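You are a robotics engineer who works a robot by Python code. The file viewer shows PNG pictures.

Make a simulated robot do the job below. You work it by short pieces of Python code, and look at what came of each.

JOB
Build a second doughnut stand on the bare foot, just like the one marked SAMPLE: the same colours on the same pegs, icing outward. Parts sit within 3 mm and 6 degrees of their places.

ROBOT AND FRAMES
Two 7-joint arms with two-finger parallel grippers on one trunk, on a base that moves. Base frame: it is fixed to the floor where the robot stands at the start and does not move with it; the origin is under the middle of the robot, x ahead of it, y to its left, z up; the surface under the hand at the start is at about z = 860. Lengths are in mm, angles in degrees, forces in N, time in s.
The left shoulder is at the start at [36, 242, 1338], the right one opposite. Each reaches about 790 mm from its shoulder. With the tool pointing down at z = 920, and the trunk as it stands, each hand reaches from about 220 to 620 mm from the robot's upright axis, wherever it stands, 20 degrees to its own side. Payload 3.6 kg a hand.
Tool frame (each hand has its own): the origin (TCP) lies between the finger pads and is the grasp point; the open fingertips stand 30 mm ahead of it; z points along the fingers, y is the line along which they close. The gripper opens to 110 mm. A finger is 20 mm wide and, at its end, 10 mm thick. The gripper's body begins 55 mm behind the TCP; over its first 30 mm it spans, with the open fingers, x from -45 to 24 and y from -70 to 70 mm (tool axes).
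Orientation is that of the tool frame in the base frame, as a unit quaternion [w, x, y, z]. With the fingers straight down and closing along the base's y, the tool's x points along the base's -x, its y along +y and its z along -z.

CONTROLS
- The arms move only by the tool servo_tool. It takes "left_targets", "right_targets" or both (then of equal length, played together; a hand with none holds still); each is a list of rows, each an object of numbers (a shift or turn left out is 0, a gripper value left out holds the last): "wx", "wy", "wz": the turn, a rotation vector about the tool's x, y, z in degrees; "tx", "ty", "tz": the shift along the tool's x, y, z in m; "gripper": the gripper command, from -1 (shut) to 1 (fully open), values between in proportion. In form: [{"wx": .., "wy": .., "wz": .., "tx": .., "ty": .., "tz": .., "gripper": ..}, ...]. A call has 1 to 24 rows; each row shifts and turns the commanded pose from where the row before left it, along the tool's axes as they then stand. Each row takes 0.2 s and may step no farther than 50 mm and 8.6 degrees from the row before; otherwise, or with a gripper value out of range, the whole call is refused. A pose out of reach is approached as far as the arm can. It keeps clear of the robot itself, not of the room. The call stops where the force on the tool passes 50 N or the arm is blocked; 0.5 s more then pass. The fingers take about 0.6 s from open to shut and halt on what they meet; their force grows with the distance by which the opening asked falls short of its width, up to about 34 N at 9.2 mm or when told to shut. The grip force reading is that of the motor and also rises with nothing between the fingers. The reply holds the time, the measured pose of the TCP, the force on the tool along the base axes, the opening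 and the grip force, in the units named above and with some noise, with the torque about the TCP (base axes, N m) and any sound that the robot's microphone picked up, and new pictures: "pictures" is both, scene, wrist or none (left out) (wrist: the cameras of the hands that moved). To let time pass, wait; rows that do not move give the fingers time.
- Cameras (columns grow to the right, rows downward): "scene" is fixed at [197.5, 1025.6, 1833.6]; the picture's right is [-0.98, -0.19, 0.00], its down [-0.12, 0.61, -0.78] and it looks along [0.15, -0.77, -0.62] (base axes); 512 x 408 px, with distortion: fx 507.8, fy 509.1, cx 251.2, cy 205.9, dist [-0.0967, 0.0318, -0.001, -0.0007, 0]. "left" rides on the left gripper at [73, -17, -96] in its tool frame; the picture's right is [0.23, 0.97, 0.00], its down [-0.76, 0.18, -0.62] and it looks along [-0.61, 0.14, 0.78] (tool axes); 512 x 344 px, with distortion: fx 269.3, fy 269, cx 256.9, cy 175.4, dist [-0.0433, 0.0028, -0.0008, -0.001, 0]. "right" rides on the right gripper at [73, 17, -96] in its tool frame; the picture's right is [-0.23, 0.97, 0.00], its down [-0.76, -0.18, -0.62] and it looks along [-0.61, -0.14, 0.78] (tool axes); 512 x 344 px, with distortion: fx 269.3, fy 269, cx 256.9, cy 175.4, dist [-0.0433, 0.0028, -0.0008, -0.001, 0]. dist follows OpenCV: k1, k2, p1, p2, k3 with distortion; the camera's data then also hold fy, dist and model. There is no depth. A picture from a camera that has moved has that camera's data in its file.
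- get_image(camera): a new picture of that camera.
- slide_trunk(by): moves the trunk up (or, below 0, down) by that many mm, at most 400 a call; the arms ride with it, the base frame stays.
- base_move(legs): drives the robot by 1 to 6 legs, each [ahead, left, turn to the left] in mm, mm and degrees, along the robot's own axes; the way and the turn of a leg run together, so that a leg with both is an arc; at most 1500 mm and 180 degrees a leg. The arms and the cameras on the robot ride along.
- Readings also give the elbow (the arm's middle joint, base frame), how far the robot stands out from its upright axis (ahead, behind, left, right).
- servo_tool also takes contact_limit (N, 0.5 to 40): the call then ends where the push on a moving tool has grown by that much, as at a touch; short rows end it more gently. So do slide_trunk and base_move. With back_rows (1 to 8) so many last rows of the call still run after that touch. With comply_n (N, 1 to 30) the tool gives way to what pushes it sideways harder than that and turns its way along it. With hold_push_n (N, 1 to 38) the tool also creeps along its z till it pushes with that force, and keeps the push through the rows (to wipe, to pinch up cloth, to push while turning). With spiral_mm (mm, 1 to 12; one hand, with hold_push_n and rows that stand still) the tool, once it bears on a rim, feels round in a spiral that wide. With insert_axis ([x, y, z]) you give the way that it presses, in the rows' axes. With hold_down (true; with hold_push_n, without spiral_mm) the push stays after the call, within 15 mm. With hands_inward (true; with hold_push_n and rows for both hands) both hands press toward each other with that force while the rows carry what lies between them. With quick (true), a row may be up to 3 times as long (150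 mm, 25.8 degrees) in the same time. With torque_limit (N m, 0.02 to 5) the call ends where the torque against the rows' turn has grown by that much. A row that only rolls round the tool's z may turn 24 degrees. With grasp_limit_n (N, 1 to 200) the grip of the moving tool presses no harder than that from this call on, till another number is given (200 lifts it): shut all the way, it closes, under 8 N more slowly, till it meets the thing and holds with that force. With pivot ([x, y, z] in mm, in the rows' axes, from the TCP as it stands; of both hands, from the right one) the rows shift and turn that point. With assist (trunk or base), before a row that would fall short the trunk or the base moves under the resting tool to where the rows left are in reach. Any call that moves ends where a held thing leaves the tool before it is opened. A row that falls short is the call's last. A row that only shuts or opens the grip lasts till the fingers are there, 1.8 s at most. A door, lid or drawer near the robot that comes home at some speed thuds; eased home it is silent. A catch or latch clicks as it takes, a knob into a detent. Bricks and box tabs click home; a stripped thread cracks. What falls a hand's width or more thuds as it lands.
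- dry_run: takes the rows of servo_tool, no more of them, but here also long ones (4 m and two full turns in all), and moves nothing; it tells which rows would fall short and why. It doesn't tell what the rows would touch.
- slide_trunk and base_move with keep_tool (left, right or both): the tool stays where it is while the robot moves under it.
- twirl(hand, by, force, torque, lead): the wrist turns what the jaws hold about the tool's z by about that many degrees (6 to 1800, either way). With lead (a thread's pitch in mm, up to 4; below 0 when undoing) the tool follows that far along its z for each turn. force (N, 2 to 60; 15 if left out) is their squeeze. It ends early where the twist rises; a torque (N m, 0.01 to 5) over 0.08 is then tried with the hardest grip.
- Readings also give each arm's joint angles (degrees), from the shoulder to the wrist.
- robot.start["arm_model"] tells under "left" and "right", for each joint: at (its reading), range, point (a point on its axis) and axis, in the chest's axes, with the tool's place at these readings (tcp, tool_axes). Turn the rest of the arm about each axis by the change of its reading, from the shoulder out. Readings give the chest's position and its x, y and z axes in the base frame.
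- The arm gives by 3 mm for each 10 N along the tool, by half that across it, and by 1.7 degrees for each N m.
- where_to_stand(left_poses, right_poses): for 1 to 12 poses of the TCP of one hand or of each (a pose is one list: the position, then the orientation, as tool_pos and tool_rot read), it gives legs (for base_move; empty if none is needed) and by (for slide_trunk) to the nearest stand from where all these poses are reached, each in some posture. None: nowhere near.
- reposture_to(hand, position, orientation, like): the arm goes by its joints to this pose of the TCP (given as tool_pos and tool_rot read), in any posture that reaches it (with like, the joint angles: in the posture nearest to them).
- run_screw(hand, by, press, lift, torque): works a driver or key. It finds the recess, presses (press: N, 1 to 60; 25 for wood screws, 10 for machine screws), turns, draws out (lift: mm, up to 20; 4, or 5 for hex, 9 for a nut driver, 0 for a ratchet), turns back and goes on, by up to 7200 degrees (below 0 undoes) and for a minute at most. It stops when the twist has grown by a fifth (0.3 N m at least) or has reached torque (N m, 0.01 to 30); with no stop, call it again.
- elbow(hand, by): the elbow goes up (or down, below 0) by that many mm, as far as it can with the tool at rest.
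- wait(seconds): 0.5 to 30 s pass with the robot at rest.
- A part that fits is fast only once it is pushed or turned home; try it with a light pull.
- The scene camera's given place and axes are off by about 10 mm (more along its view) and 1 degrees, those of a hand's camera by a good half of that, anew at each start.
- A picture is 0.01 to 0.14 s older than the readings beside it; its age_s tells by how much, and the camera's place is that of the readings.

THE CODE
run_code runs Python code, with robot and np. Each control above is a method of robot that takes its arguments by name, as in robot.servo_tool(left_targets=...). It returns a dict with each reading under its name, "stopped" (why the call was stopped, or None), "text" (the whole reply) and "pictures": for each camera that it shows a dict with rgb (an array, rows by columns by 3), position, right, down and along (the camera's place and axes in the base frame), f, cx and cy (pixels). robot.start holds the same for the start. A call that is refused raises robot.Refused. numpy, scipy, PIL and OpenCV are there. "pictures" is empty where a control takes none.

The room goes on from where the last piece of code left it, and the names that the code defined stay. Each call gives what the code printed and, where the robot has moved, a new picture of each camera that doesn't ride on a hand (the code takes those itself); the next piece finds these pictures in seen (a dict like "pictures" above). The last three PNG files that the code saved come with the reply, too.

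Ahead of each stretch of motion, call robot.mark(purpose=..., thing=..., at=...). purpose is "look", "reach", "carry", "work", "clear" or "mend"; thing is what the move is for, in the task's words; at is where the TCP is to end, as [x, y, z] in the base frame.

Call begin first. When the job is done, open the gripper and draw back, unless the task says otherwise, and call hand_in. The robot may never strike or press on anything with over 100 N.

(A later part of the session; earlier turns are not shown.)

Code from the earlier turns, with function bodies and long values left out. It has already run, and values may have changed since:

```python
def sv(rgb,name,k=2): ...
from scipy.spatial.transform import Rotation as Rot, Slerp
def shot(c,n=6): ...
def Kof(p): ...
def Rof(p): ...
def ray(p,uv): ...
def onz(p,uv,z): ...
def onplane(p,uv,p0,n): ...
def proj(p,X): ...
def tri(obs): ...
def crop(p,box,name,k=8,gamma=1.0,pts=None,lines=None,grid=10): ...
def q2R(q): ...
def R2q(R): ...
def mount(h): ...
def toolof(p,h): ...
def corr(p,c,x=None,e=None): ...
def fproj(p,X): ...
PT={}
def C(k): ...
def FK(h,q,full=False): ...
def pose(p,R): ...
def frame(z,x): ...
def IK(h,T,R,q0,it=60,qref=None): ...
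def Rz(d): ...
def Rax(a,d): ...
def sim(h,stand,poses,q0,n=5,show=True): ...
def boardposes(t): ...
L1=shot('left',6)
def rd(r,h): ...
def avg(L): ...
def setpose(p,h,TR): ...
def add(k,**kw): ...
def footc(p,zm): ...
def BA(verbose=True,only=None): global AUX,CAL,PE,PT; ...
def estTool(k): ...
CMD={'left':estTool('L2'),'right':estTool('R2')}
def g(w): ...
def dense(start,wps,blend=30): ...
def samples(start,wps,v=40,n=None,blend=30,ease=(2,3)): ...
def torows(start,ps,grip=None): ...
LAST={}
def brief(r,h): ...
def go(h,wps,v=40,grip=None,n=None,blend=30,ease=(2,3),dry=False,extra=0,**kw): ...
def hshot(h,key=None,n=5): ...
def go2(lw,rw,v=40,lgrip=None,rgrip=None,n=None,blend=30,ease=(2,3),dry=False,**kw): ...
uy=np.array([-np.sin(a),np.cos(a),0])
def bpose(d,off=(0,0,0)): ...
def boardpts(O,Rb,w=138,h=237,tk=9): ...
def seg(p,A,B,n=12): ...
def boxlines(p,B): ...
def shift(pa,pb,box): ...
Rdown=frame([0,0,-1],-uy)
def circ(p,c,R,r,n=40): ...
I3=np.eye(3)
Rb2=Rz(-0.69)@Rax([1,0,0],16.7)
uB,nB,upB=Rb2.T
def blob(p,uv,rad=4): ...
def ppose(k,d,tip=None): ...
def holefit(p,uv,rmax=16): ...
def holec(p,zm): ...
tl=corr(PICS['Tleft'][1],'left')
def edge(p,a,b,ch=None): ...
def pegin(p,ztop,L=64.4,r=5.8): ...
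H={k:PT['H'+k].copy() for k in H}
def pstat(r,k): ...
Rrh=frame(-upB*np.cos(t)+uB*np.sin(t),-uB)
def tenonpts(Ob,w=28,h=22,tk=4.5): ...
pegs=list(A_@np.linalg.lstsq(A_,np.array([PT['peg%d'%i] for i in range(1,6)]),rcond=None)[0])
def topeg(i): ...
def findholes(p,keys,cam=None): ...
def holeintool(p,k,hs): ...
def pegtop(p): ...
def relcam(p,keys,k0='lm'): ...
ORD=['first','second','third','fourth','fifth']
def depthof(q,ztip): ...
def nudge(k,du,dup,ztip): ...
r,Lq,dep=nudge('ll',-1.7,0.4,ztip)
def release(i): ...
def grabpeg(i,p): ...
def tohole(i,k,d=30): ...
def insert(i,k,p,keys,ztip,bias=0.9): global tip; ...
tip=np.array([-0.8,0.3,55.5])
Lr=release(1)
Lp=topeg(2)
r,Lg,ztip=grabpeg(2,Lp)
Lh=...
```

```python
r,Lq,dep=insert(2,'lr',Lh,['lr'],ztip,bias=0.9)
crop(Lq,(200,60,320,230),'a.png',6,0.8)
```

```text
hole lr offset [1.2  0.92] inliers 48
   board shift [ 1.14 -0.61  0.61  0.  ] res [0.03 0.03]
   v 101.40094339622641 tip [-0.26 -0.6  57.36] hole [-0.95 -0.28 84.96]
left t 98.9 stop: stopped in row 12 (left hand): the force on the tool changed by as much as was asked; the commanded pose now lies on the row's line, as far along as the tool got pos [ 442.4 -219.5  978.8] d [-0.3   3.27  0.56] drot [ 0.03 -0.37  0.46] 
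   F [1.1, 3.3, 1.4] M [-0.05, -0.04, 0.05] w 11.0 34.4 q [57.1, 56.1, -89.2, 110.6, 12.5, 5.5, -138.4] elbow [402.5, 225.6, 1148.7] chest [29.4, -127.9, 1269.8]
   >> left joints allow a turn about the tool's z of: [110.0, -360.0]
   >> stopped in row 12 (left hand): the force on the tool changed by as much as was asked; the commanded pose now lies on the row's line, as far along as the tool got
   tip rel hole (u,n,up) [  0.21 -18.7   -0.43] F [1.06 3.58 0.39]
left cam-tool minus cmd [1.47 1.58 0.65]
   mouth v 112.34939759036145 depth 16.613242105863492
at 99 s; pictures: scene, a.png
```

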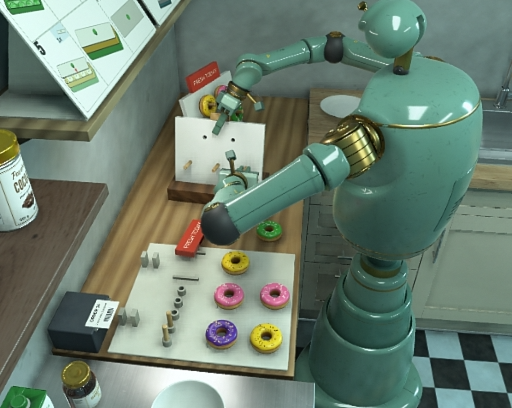

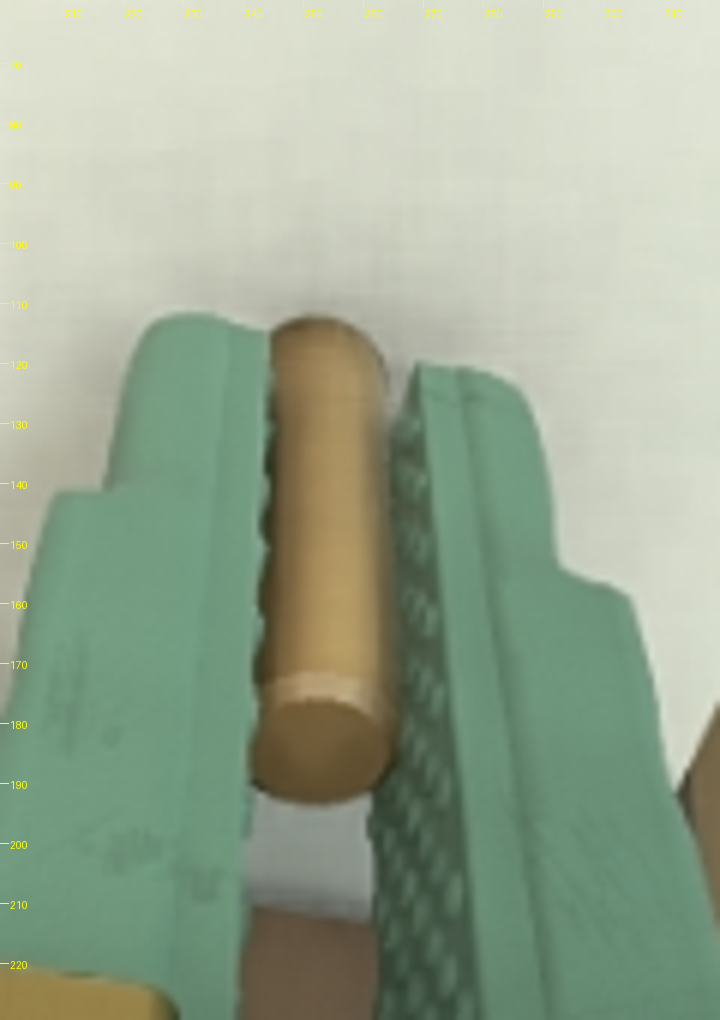

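```python
for j in H: H[j]=H[j]-nB*1.2
tip=np.array([-0.8,0.0,56.])
Lr=release(2); Lp=topeg(3); r,Lg,ztip=grabpeg(3,Lp)
if 9<r['left_gripper_width']<13:
    Lh=tohole(3,'ul',d=35)
    hs=findholes(Lh,['ul','ur']); ht,sh=holeintool(Lh,'ul',hs); print(ht)
    go('left',[ppose('ul',-20)],v=10,dry=True)
    crop(Lh,(200,60,320,230),'a.png',6,0.8,lines=[circ(tl,ht,I3,6.2)]); sv(Lh['rgb'],'b.png',2); sv(Lr['rgb'],'c.png',2)
```

```text
left t 100.4 stop: None pos [ 443.9 -167.1  996.5] d [ 0.87 -0.28  1.9 ] drot [-0.11  0.05 -0.34] 
   F [0.0, -0.5, -0.3] M [-0.01, 0.0, -0.01] w 31.6 0.0 q [59.3, 65.7, -91.9, 115.4, 9.3, 11.6, -137.8] elbow [390.4, 266.9, 1181.5] chest [29.3, -127.9, 1269.8]
   >> left joints allow a turn about the tool's z of: [100.0, -360.0]
left cam-tool minus cmd [1.62 0.43 0.08]
left t 103.8 stop: None pos [525.5 310.8 972.5] d [ 4.94 -0.7   0.28] drot [ 0.16  0.01 -0.43] 
   F [-0.4, -0.2, -0.5] M [0.0, 0.0, 0.01] w 31.6 0.0 q [97.7, 102.2, -111.7, 94.8, -116.9, 84.7, -91.4] elbow [259.2, 376.2, 1256.2] chest [29.4, -127.9, 1270.0]
   >> left joints allow a turn about the tool's z of: [80.0, -270.0]
left cam-tool minus cmd [5.88 0.67 0.13]
   peg side -1.5168539325842971 cup 0.15126050420168724
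left t 104.9 stop: None pos [519.5 309.7 922.4] d [-1.04 -2.1   0.68] drot [ 0.16  0.17 -0.02] 
   F [0.1, -0.2, 0.1] M [-0.07, 0.03, -0.02] w 23.8 0.1 q [94.9, 98.7, -119.8, 92.0, -111.0, 71.3, -85.7] elbow [272.2, 368.0, 1255.5] chest [29.4, -127.9, 1270.0]
   >> left joints allow a turn about the tool's z of: [80.0, -260.0]
left t 105.5 stop: None pos [521.  310.2 921. ] d [ 0.46 -1.6  -0.72] drot [ 0.16  0.01 -0.02] 
   F [0.3, 1.1, 0.3] M [0.05, -0.06, -0.01] w 10.6 34.1 q [94.9, 98.6, -119.8, 92.0, -111.0, 71.2, -85.6] elbow [272.2, 368.0, 1255.5] chest [29.3, -127.9, 1270.0]
   >> left_mean force: [0.8, 0.66, 0.68]
   >> right_mean force: [-1.5, 2.96, 0.49]
   >> left joints allow a turn about the tool's z of: [80.0, -260.0]
left cam-tool minus cmd [-0.26  0.71  0.7 ]
   ztip 56.017656152145946
left t 109.8 stop: None pos [ 577.2 -199.1 1076.9] d [-1.62 -1.98  1.  ] drot [0.03 0.37 0.11] 
   F [-0.3, 0.3, 0.7] M [-0.03, 0.02, 0.02] w 10.6 34.3 q [85.4, 57.0, -101.9, 92.9, -11.8, 29.3, -107.5] elbow [436.1, 214.4, 1231.0] chest [28.0, -128.6, 1269.8]
   >> left joints allow a turn about the tool's z of: [90.0, -320.0]
left cam-tool minus cmd [-1.43 -0.47  1.54]
   hole ul offset [ 0.77 -0.09] inliers 48
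   hole ur offset [0.63 0.18] inliers 48
   board shift [0.77 0.37 0.26 0.14] res [ 0.07 -0.07 -0.05  0.08]
[-2.2  -2.32 89.73]
8 rows
every row is in reach
at 110 s; pictures: scene, a.png, b.png, c.png
```

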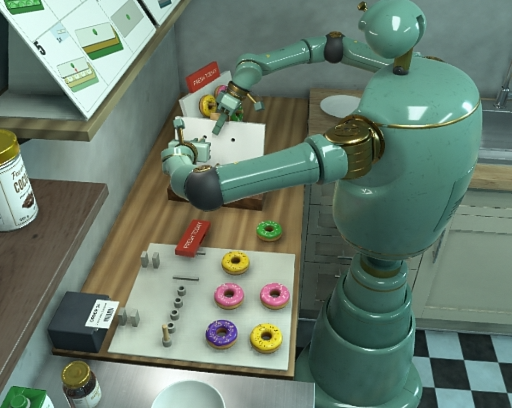

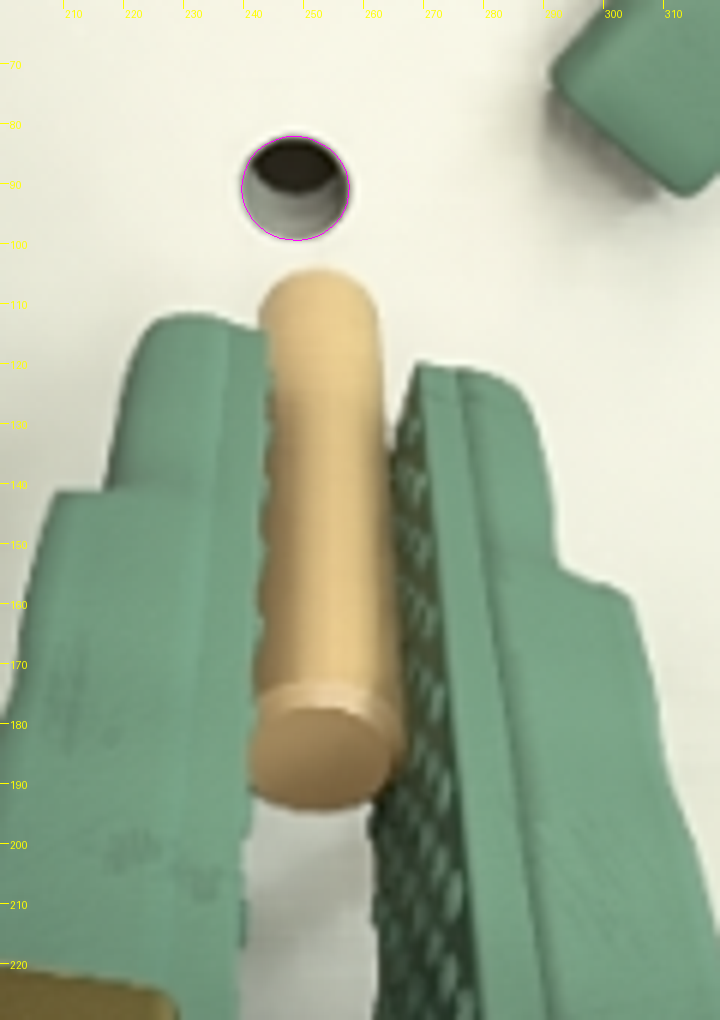

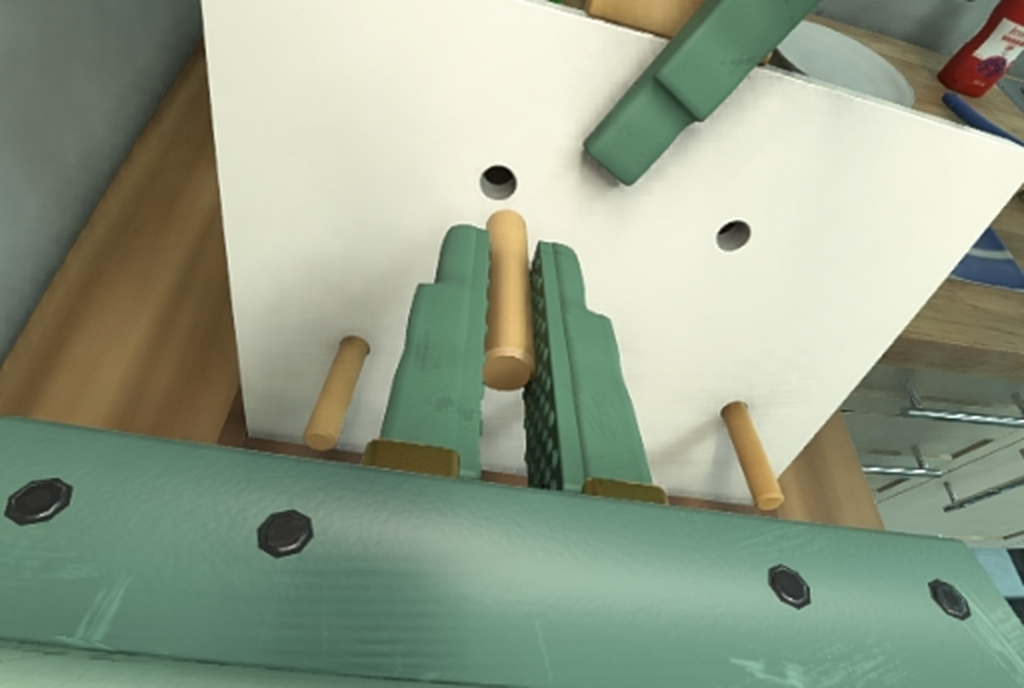

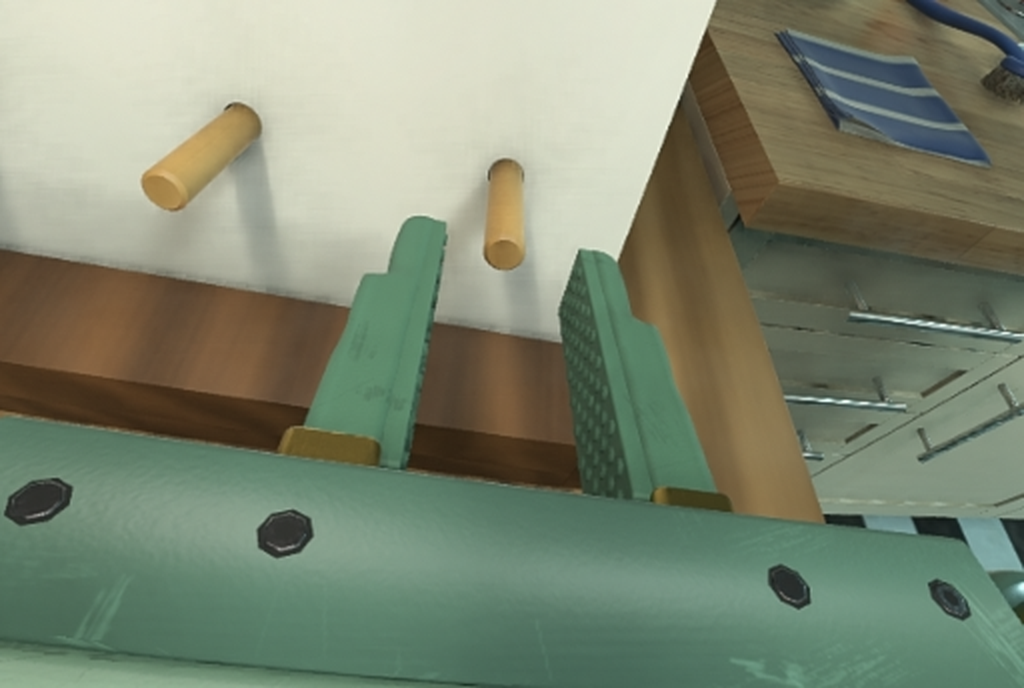

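```python
r,Lq,dep=insert(3,'ul',Lh,['ul','ur'],ztip,bias=0.7)
crop(Lq,(200,60,340,230),'a.png',6,0.8)
```

```text
hole ul offset [ 0.77 -0.09] inliers 48
   hole ur offset [0.63 0.18] inliers 48
   board shift [0.77 0.37 0.26 0.14] res [ 0.07 -0.07 -0.05  0.08]
   v 104.42924528301887 tip [-1.62 -0.4  56.02] hole [-2.2  -2.32 89.73]
left t 113.1 stop: stopped in row 13 (left hand): the force on the tool changed by as much as was asked; the commanded pose now lies on the row's line, as far along as the tool got pos [ 578.7 -246.5 1060.6] d [0.94 5.43 0.28] drot [-0.08 -0.06 -0.07] 
   F [-0.8, 3.3, 0.9] M [-0.04, 0.04, -0.03] w 10.6 33.8 q [82.4, 48.7, -99.8, 87.3, -11.4, 26.0, -106.9] elbow [446.4, 173.5, 1214.6] chest [27.9, -128.3, 1269.8]
   >> left joints allow a turn about the tool's z of: [90.0, -330.0]
   >> stopped in row 13 (left hand): the force on the tool changed by as much as was asked; the commanded pose now lies on the row's line, as far along as the tool got
   tip rel hole (u,n,up) [  0.83 -16.71  -1.21] F [-0.84  3.41 -0.08]
left cam-tool minus cmd [0.78 0.63 0.97]
   mouth v 113.45381526104418 depth 13.709575444796883
at 113 s; pictures: scene, a.png
```

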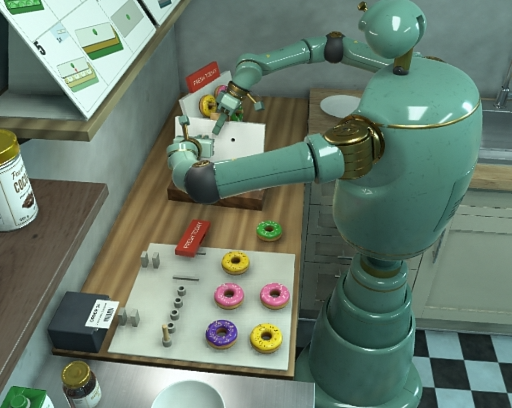

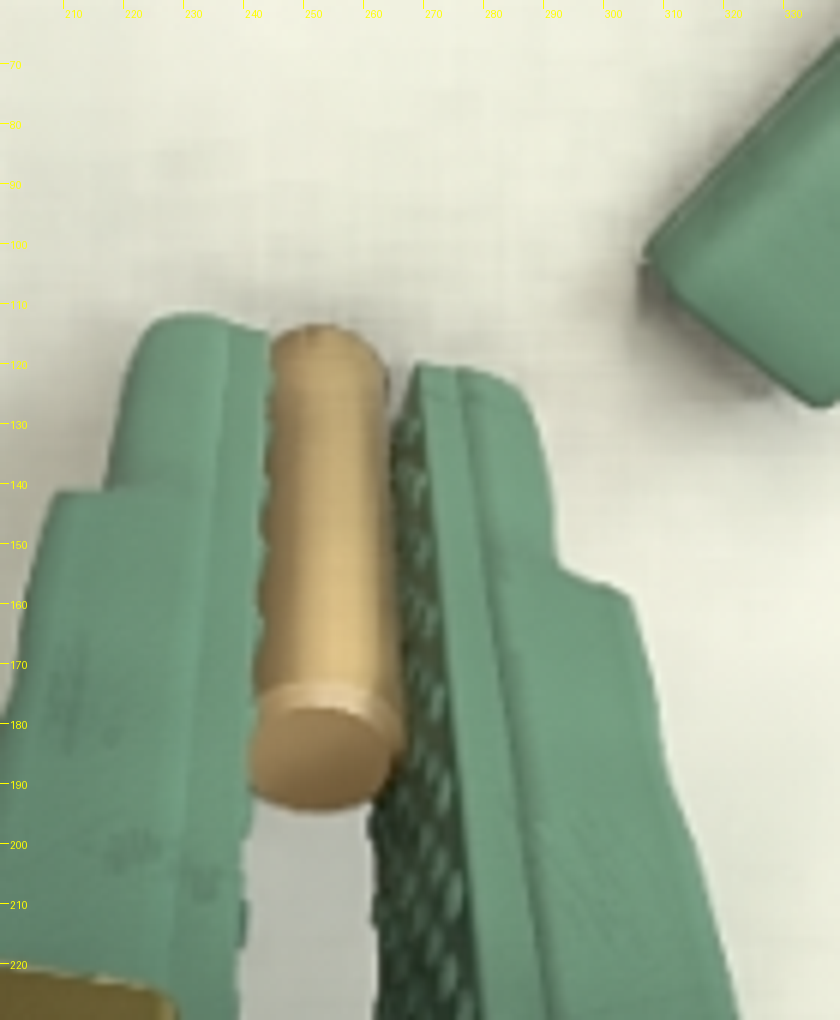

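```python
def release(i,w=26):
    T,R=CMD['left']
    robot.mark(purpose='clear',thing=ORD[i]+' peg',at=(T+nB*55).tolist())
    r=robot.servo_tool(left_targets=[{'gripper':g(w)}]); LAST['r']=r
    r=go('left',[(T+nB*55,R)],v=25,ease=(1,0),grip={-1:34})
    return hshot('left',n=3)
tip=np.array([-0.8,0.0,56.])
Lr=release(3); Lp=topeg(4); r,Lg,ztip=grabpeg(4,Lp)
if 9<r['left_gripper_width']<13:
    Lh=tohole(4,'ur',d=35)
    hs=findholes(Lh,['ur']); ht,sh=holeintool(Lh,'ur',hs); print(ht)
    go('left',[ppose('ur',-20)],v=10,dry=True)
    crop(Lh,(200,60,320,230),'a.png',6,0.8,lines=[circ(tl,ht,I3,6.2)]); sv(Lh['rgb'],'b.png',2); sv(Lp['rgb'],'c.png',2)
```

```text
left t 114.8 stop: None pos [ 579.6 -195.2 1075.9] d [ 0.27 -1.38 -0.5 ] drot [ 0.11 -0.02  0.11] 
   F [-0.5, 0.6, 0.5] M [-0.01, 0.0, 0.0] w 33.9 0.1 q [84.0, 57.4, -100.2, 92.6, -14.0, 30.0, -106.8] elbow [437.8, 218.3, 1227.5] chest [28.1, -128.6, 1269.8]
   >> left joints allow a turn about the tool's z of: [90.0, -320.0]
left cam-tool minus cmd [-0.94  0.22 -1.13]
left t 118.6 stop: None pos [518.3 351.9 973. ] d [0.33 0.54 0.78] drot [-0.08  0.08 -0.19] 
   F [0.4, 0.3, 0.6] M [0.02, 0.01, -0.02] w 33.9 0.1 q [102.9, 105.5, -114.9, 89.8, -117.4, 86.9, -100.1] elbow [243.3, 377.4, 1245.6] chest [28.0, -128.4, 1269.8]
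   >> left joints allow a turn about the tool's z of: [70.0, -300.0]
left cam-tool minus cmd [ 1.02  2.23 -0.4 ]
   peg side -1.7696629213482993 cup 1.1596638655462215
left t 119.8 stop: None pos [517.8 350.8 922.7] d [-0.15 -0.86  0.98] drot [-0.17  0.32  0.22] 
   F [-1.1, -0.1, -0.2] M [-0.02, -0.02, 0.01] w 23.5 0.1 q [102.1, 101.0, -125.2, 85.5, -109.4, 73.3, -95.1] elbow [264.4, 371.3, 1246.6] chest [28.0, -128.4, 1269.8]
   >> left joints allow a turn about the tool's z of: [70.0, -290.0]
left t 120.7 stop: None pos [518.2 350.5 922.5] d [ 0.25 -1.16  0.78] drot [-0.17  0.32 -0.35] 
   F [-0.5, 0.1, 0.6] M [-0.01, -0.01, 0.05] w 10.7 33.6 q [102.1, 100.9, -125.2, 85.4, -109.2, 73.2, -95.7] elbow [265.4, 369.4, 1250.3] chest [28.0, -128.4, 1269.8]
   >> left_mean force: [-0.24, 0.06, -0.11]
   >> right_mean force: [-1.41, 3.42, 1.02]
   >> left joints allow a turn about the tool's z of: [70.0, -290.0]
left cam-tool minus cmd [ 1.37  0.73 -0.19]
   ztip 56.21479807180299
left t 125.0 stop: None pos [ 489.9 -196.3 1076.3] d [ 0.58 -0.47  0.22] drot [-0.02  0.   -0.12] 
   F [-1.0, -0.5, 0.9] M [-0.02, 0.0, -0.01] w 10.7 33.7 q [83.9, 63.6, -103.2, 114.1, -8.9, 12.1, -104.9] elbow [417.4, 245.3, 1231.5] chest [29.2, -126.6, 1270.1]
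   >> left joints allow a turn about the tool's z of: [110.0, -350.0]
left cam-tool minus cmd [ 0.55 -0.98  0.19]
   hole ur offset [0.24 0.88] inliers 48
   board shift [ 0.2  -0.51  0.64  0.  ] res [0.   0.02]
[-0.31  0.2  90.67]
8 rows
every row is in reach
at 125 s; pictures: scene, a.png, b.png, c.png
```

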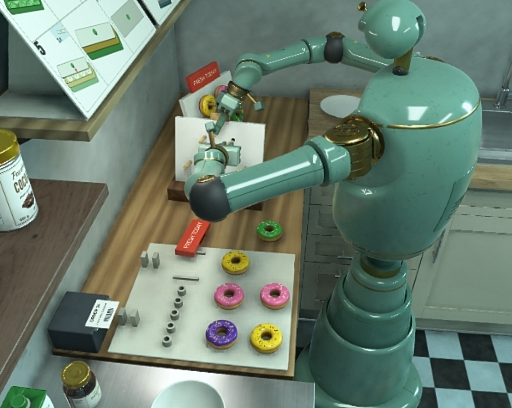

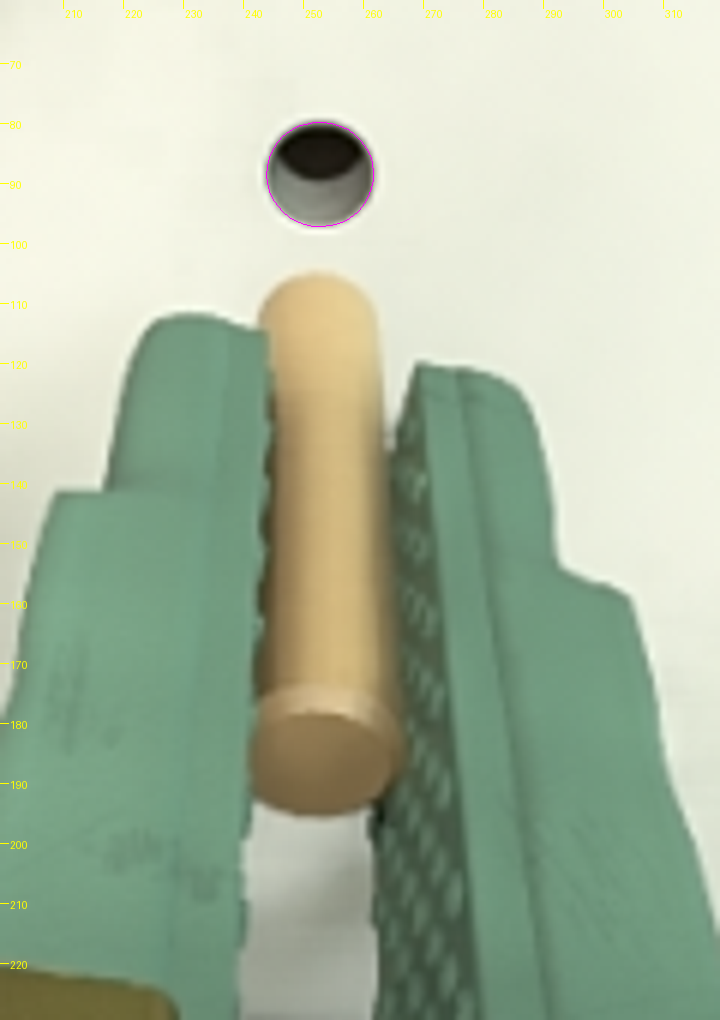

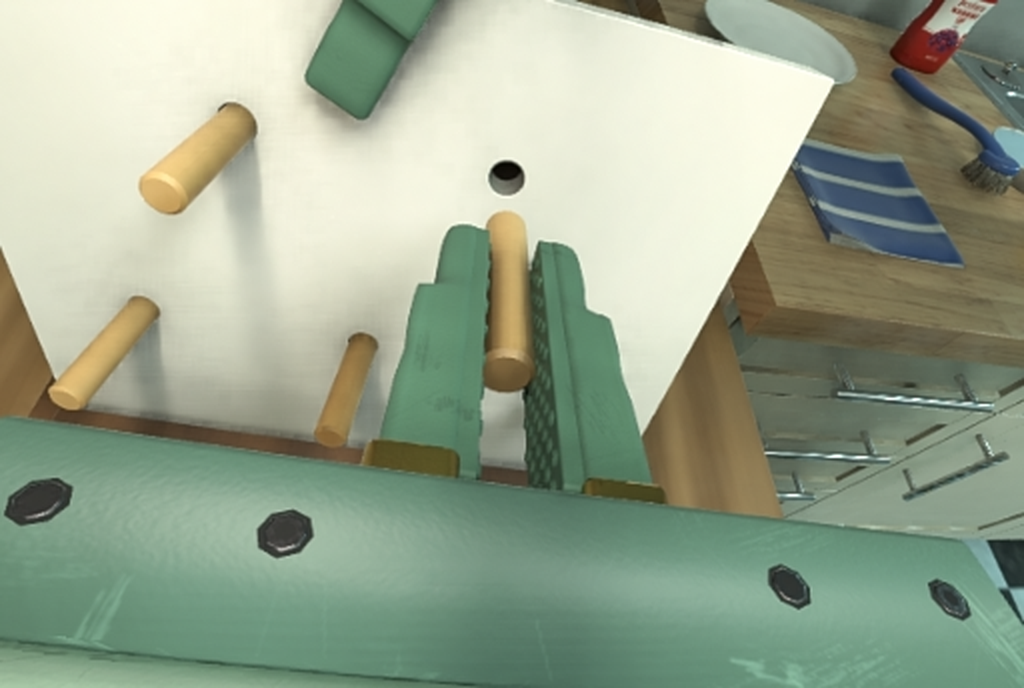

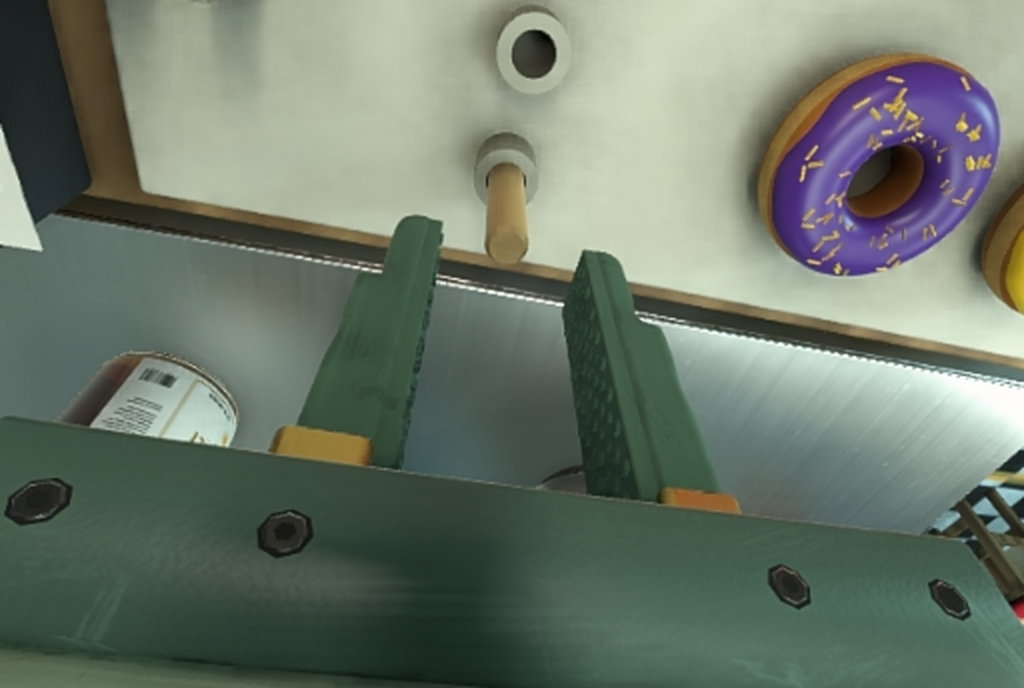

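```python
Lh5=Lh
r,Lq,dep=insert(4,'ur',Lh,['ur'],ztip,bias=0.7)
crop(Lq,(200,60,340,230),'a.png',6,0.8)
for k in ('sgNL','sgFL','sgNR','sgFR','sgNLb','sgNRb'): print(k,PT[k])
l1=C('L1')
sl=(PT['sgNL']+PT['sgFL']-PT['sgNR']-PT['sgFR'])/2; su=(PT['sgFL']+PT['sgFR']-PT['sgNL']-PT['sgNR'])/2; print(np.linalg.norm(sl),np.linalg.norm(su),sl,su)
crop(L1,(280,115,395,172),'b.png',12,0.7,grid=5)
```

```text
hole ur offset [0.24 0.88] inliers 48
   board shift [ 0.2  -0.51  0.64  0.  ] res [0.   0.02]
   v 104.83301886792452 tip [-1.97 -0.4  56.21] hole [-0.31  0.2  90.67]
left t 127.8 stop: stopped in row 11 (left hand): the force on the tool changed by as much as was asked; the commanded pose now lies on the row's line, as far along as the tool got pos [ 489.  -234.3 1069.1] d [ 0.74 16.25  8.22] drot [-0.2   0.09 -0.28] 
   F [0.4, 1.9, 1.0] M [0.0, -0.01, -0.03] w 10.7 34.4 q [81.5, 56.7, -100.9, 110.6, -8.1, 8.1, -103.3] elbow [430.1, 214.9, 1217.5] chest [29.2, -126.6, 1270.1]
   >> left joints allow a turn about the tool's z of: [120.0, -350.0]
   >> stopped in row 11 (left hand): the force on the tool changed by as much as was asked; the commanded pose now lies on the row's line, as far along as the tool got
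   tip rel hole (u,n,up) [ 0.26 -4.08  3.39] F [0.38 2.11 0.41]
left cam-tool minus cmd [ 0.61  0.15 -1.11]
   mouth v 104.81927710843374 depth 2.0351175159584045
sgNL [528.16  68.19 896.74]
sgFL [582.49  65.71 895.88]
sgNR [520.58 -89.92 877.43]
sgFR [574.91 -92.87 876.94]
sgNLb [527.88  70.56 880.52]
sgNRb [520.77 -88.15 861.6 ]
159.6759928067876 54.39843548371018 [  7.58 158.35  19.12] [54.33 -2.72 -0.68]
at 128 s; pictures: scene, a.png, b.png
```

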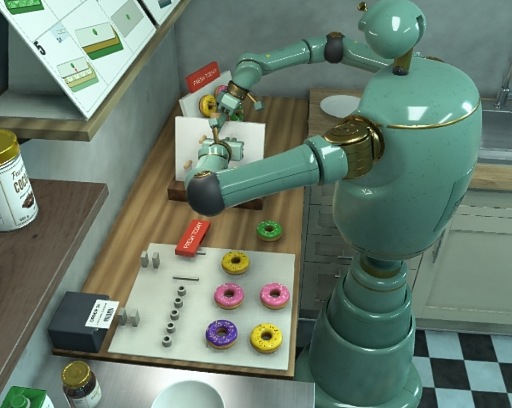

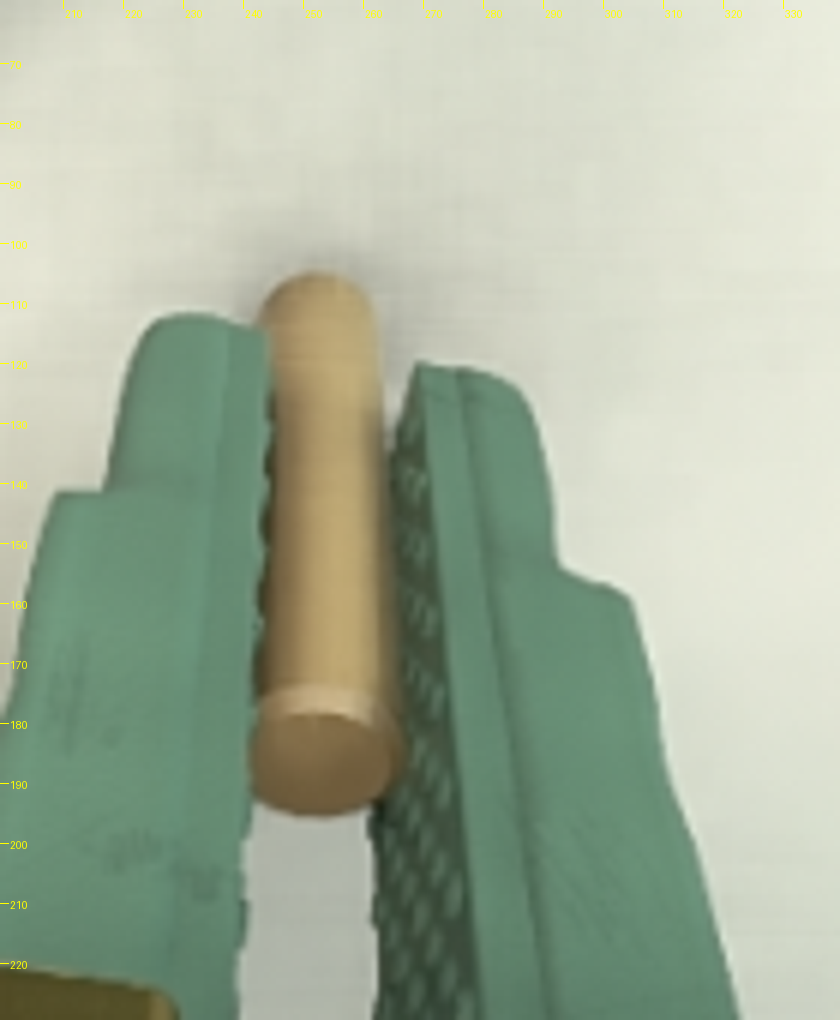

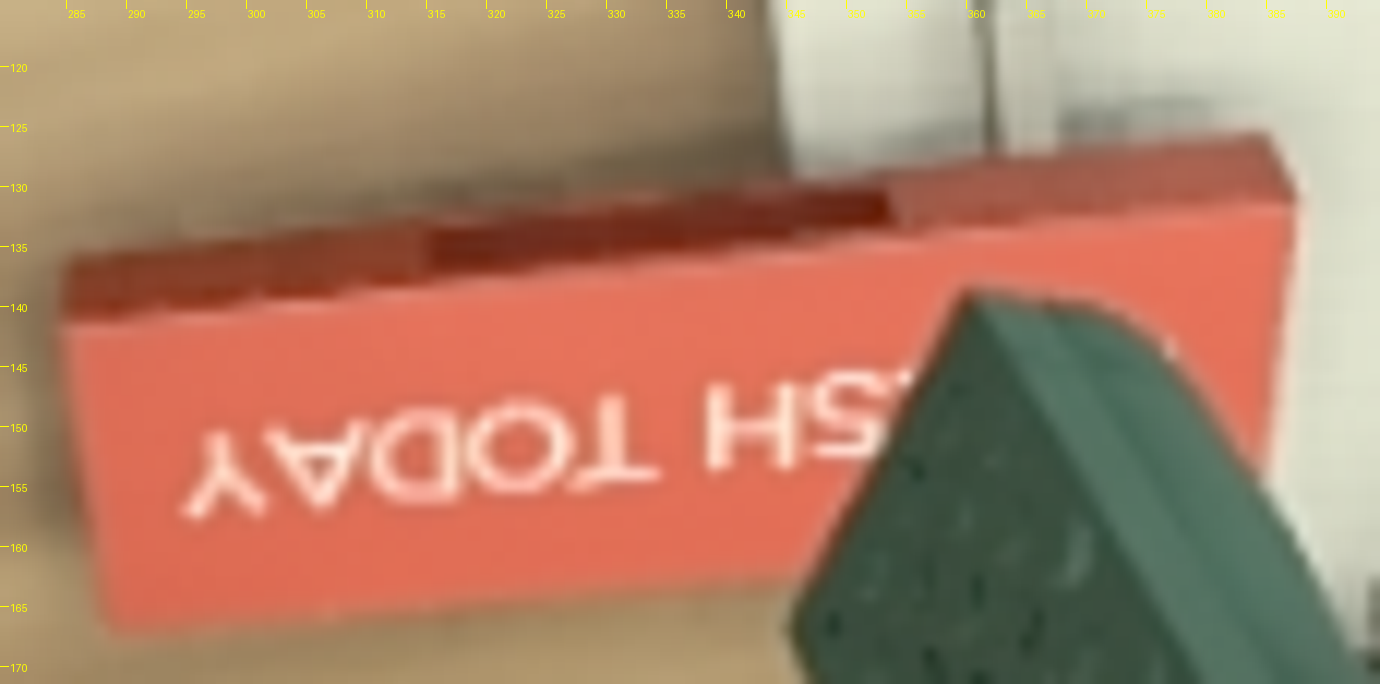

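```python
def boardrel(p):
    cam=corr(p,'left'); Ob=H['lm']-upB*96.5
    return cam,[seg(cam,Ob+Rb2@[-138,0,100],Ob+Rb2@[-138,0,237.5],20),seg(cam,Ob+Rb2@[-138,0,237.5],Ob+Rb2@[-40,0,237.5],20)]+[circ(cam,H[k],np.c_[uB,upB],6.2) for k in H]
for p,nm in ((Lh5,'a.png'),(Lq,'b.png')):
    cam,ls=boardrel(p); crop(p,(30,0,512,230),nm,3.2,0.9,lines=ls)
```

```text
at 128 s; pictures: a.png, b.png
```

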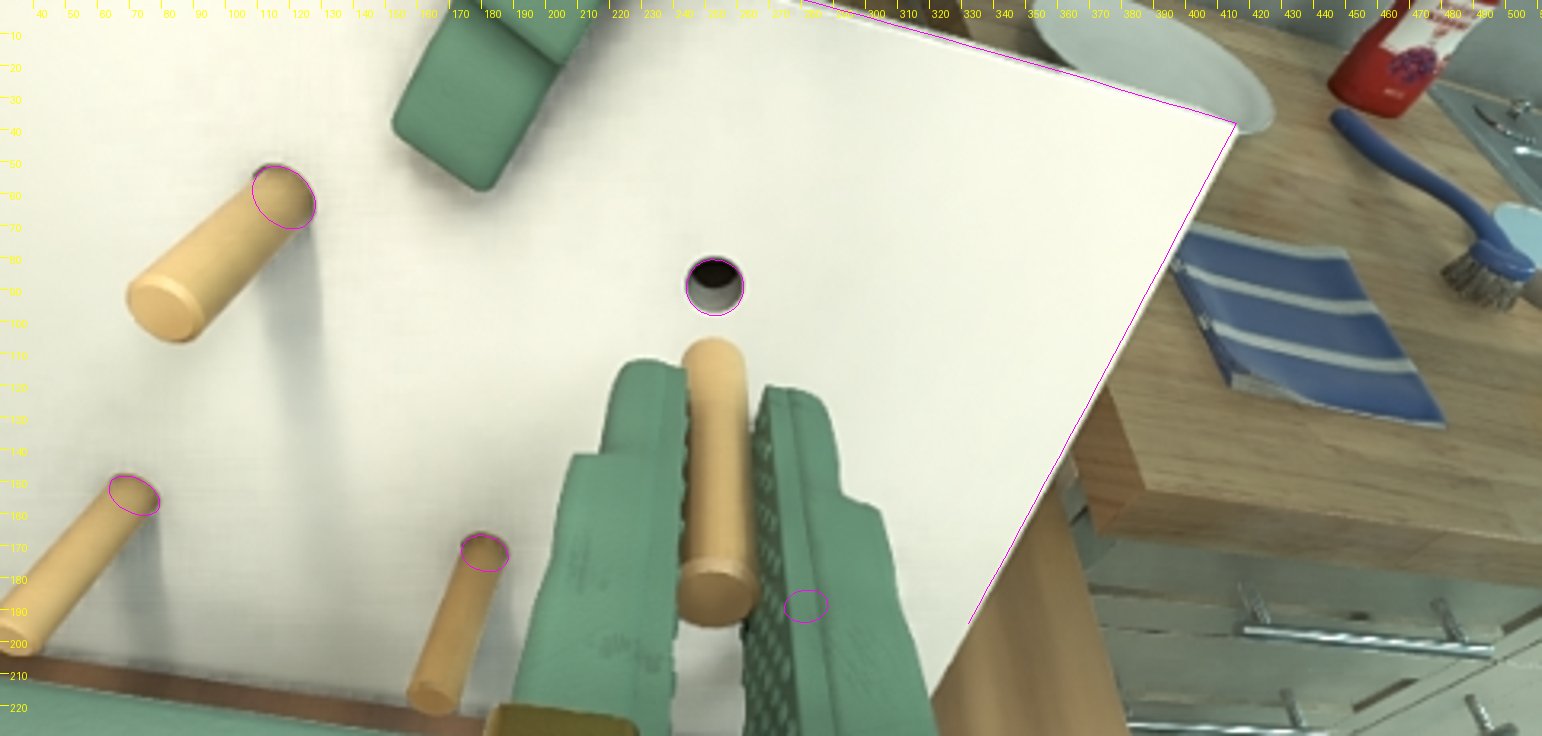

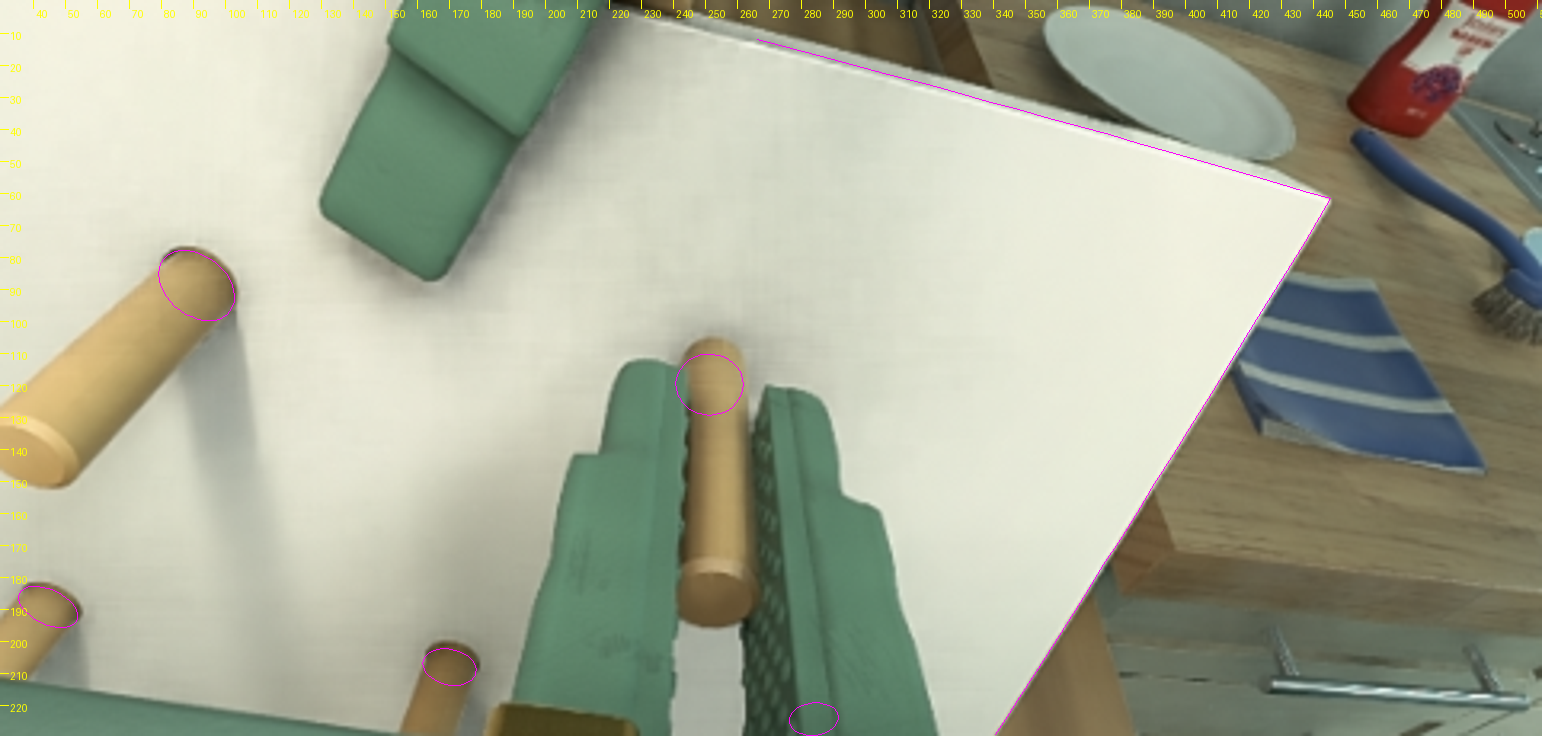

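```python
r,Lq,dep=nudge('ur',0.1,-2.1,ztip)
print(edge(Lq,(252.3,188),(252.3,199)))
crop(Lq,(200,60,340,230),'a.png',6,0.8)
```

```text
left t 130.4 stop: stopped in row 10 (left hand): the force on the tool changed by as much as was asked; the commanded pose now lies on the row's line, as far along as the tool got pos [ 489.7 -249.1 1061.1] d [ 0.82  3.75 -0.24] drot [-0.18 -0.08  0.16] 
   F [0.6, 3.0, 1.5] M [-0.08, -0.01, -0.02] w 10.7 34.4 q [79.8, 54.2, -99.8, 108.7, -8.4, 7.3, -103.2] elbow [439.8, 201.3, 1208.9] chest [29.1, -126.4, 1270.1]
   >> left joints allow a turn about the tool's z of: [120.0, -360.0]
   >> stopped in row 10 (left hand): the force on the tool changed by as much as was asked; the commanded pose now lies on the row's line, as far along as the tool got
   tip rel hole (u,n,up) [  1.24 -20.44  -0.11] F [0.56 3.31 0.57]
left cam-tool minus cmd [-0.84  1.53  0.49]
   mouth v 113.55421686746988 depth 13.29695405001371
[252.3  195.67]
at 130 s; pictures: scene, a.png
```

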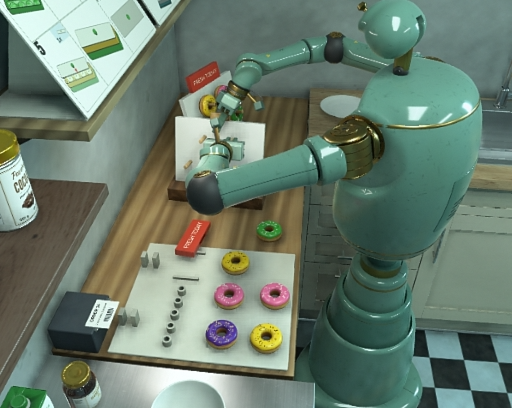

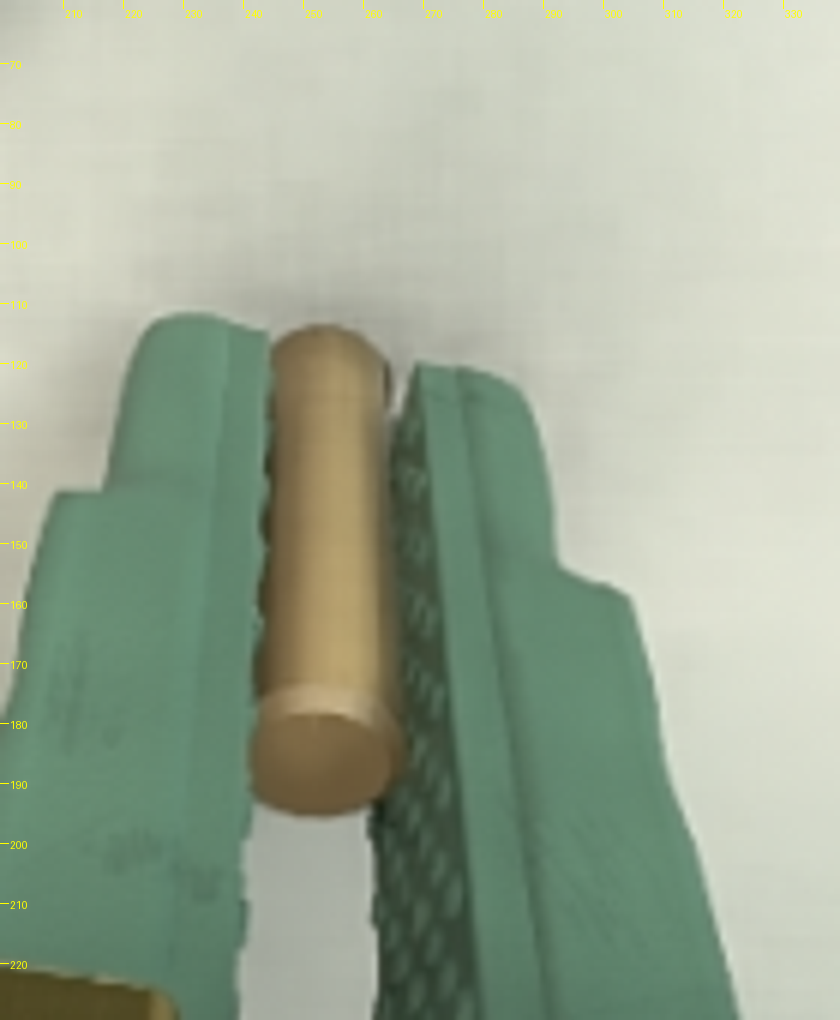

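```python
for j in H: H[j]=H[j]-nB*0.8
slh=sl/np.linalg.norm(sl); suh=su.copy(); suh[2]=0; suh-=slh*(suh@slh); suh/=np.linalg.norm(suh); snh=np.cross(suh,slh)
Rs0=np.c_[slh,snh,suh]; sc0=(PT['sgNL']+PT['sgFL']+PT['sgNR']+PT['sgFR'])/4   # centre of text face
sgT=np.array([58,13.,0]); Rsg=frame(-snh,-slh); sgR=Rs0.T@Rsg; Tsg=sc0+Rs0@sgT
topc=H['lm']+upB*(237-96.5)-nB*9
def sface(hh,dn=0): return topc+upB*(27.3+hh)+nB*(8+dn)
def lsign(hh,dn=0): return sface(hh,dn)+Rb2@sgT,Rb2@sgR
def rsign(hh): return topc+upB*(54.6+hh-10)-uB*14,Rrh
print(Tsg,lsign(38)[0],rsign(38)[0],rd(LAST['r'],'right')[0],Rb2.T@(rd(LAST['r'],'right')[0]-topc))
T,R=CMD['left']
W1=[(T+nB*60,R),([535,-40,1030],Rax([1,0,0],-30)@Rsg),(Tsg+snh*75,Rsg),(Tsg+snh*45,Rsg)]
sl_=Slerp([0,1],Rot.from_matrix([Rsg,Rb2@sgR]))
W2=[(Tsg+[0,0,55],Rsg),([575,-60,1100],sl_(0.55).as_matrix()),lsign(42,90),lsign(38)]
go('left',W1+[(Tsg,Rsg)]+W2[:3],dry=True)
ps=samples((Tsg,Rsg),W2,v=10,blend=50)
pp=np.array([H[k]+nB*s for k in H for s in (0,25,52)])
cs=np.array([[a,b,c] for a in np.linspace(-80,80,9) for b in (0,-17) for c in (-27,27)])
print('min dist sign-pegs',min(np.linalg.norm((T_+(R_@sgR.T@(cs-sgT).T).T)[:,None]-pp[None],axis=2).min() for T_,R_ in ps))
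CMD['right']=rd(LAST['r'],'right')
Tru=rsign(38)[0]-Rrh[:,2]*62
go2([W1[0],lsign(38,90),lsign(38)],[(Tru,Rrh),(Tru,Rrh),rsign(38)],dry=True)
```

```text
[554.21  43.74 906.6 ] [ 590.83 -308.25 1168.26] [ 518.54 -332.47 1178.8 ] [ 532.2 -308.1 1088.7] [ -0.63  -2.4  -10.75]
32 rows
every row is in reach
min dist sign-pegs 71.8514431574115
18 rows every row is in reach
at 130 s; pictures: scene
```

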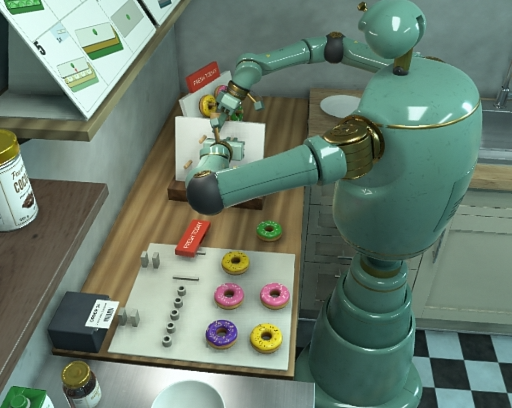

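```python
robot.mark(purpose='clear',thing='fifth peg and board',at=W1[0][0].tolist())
r=robot.servo_tool(left_targets=[{'gripper':g(28)}],right_targets=[{'gripper':g(48)}]); LAST['r']=r
R10=hshot('right')
Tr0=CMD['right'][0]
r=go2([W1[0]],[(Tr0+(Tru-Tr0)*0.3,Rrh)],v=25,ease=(1,0))
L20=hshot('left')
robot.mark(purpose='reach',thing='FRESH TODAY sign',at=Tsg.tolist())
r=go2(W1[1:],[(Tru,Rrh)],v=40,ease=(1,4),blend=50,lgrip={1:82})
L21=hshot('left');R11=hshot('right');S6=shot('scene',8)
l21=corr(L21,'left')
def signpts(c,Rm,th=16): return {(i,j,k):c+Rm@np.array([80*i,-th*j,27.3*k]) for i in (-1,1) for j in (0,1) for k in (-1,1)}
crop(L21,(100,0,420,240),'a.png',4,1,lines=boxlines(l21,signpts(sc0,Rs0)))
r11=corr(R11,'right'); Ob=H['lm']-upB*96.5-nB*9
crop(R11,(100,0,420,240),'b.png',4,1,lines=[seg(r11,Ob+Rb2@[-60,j*9,237],Ob+Rb2@[138,j*9,237],30) for j in (-1,1)]+boxlines(r11,tenonpts(Ob,tk=5)))
cam,ls=boardrel(L20); crop(L20,(0,0,512,230),'c.png',3,0.9,lines=ls)
```

```text
right cam-tool minus cmd [ 1.4   1.08 -1.17]
left t 132.3 stop: None pos [ 487.7 -189.8 1078.8] d [-2.69  1.83  0.46] drot [ 0.07  0.06 -0.05] 
   F [0.0, 0.5, -0.8] M [0.02, -0.02, -0.01] w 27.9 0.0 q [82.5, 65.1, -101.5, 115.0, -11.3, 12.8, -103.3] elbow [412.1, 256.7, 1229.6] chest [29.3, -127.0, 1270.1]
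   >> left joints allow a turn about the tool's z of: [110.0, -340.0]
   >> right joints allow a turn about the tool's z of: [350.0, -20.0]
right t 132.3 stop: None pos [ 520.7 -318.8 1130.2] d [ 0.52  1.36 -1.68] drot [-0.18 -0.21 -0.04] 
   F [0.0, -0.3, -1.0] M [0.03, 0.02, 0.01] w 47.9 0.1 q [101.6, 12.5, -95.0, 78.8, -106.8, 68.7, -153.6] elbow [197.9, -529.8, 1304.1] chest [29.3, -127.0, 1270.1]
   >> left joints allow a turn about the tool's z of: [110.0, -340.0]
   >> right joints allow a turn about the tool's z of: [350.0, -20.0]
left cam-tool minus cmd [-1.99  2.76  0.02]
left t 135.5 stop: None pos [551.8  40.6 954.2] d [-2.14  2.24  2.92] drot [0.26 0.16 0.16] 
   F [0.7, -0.5, 0.5] M [-0.05, 0.05, -0.01] w 82.2 0.1 q [112.1, 58.0, -137.7, 102.9, -111.6, 73.8, -44.5] elbow [430.7, 225.8, 1300.2] chest [29.6, -127.1, 1270.0]
   >> left joints allow a turn about the tool's z of: [130.0, -220.0]
   >> right joints allow a turn about the tool's z of: [360.0, -10.0]
right t 135.5 stop: None pos [ 493.5 -346.7 1232. ] d [ 1.36  1.6  -0.62] drot [-0.06 -0.24 -0.02] 
   F [0.8, 0.0, -0.4] M [-0.03, 0.0, -0.02] w 47.9 0.0 q [112.0, 18.5, -91.3, 82.1, -100.6, 78.8, -159.6] elbow [168.9, -547.7, 1355.6] chest [29.6, -127.1, 1270.0]
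   >> left joints allow a turn about the tool's z of: [130.0, -220.0]
   >> right joints allow a turn about the tool's z of: [360.0, -10.0]
left cam-tool minus cmd [-2.09  2.6   1.78]
right cam-tool minus cmd [-0.85  1.46 -1.78]
at 136 s; pictures: scene, a.png, b.png, c.png
```

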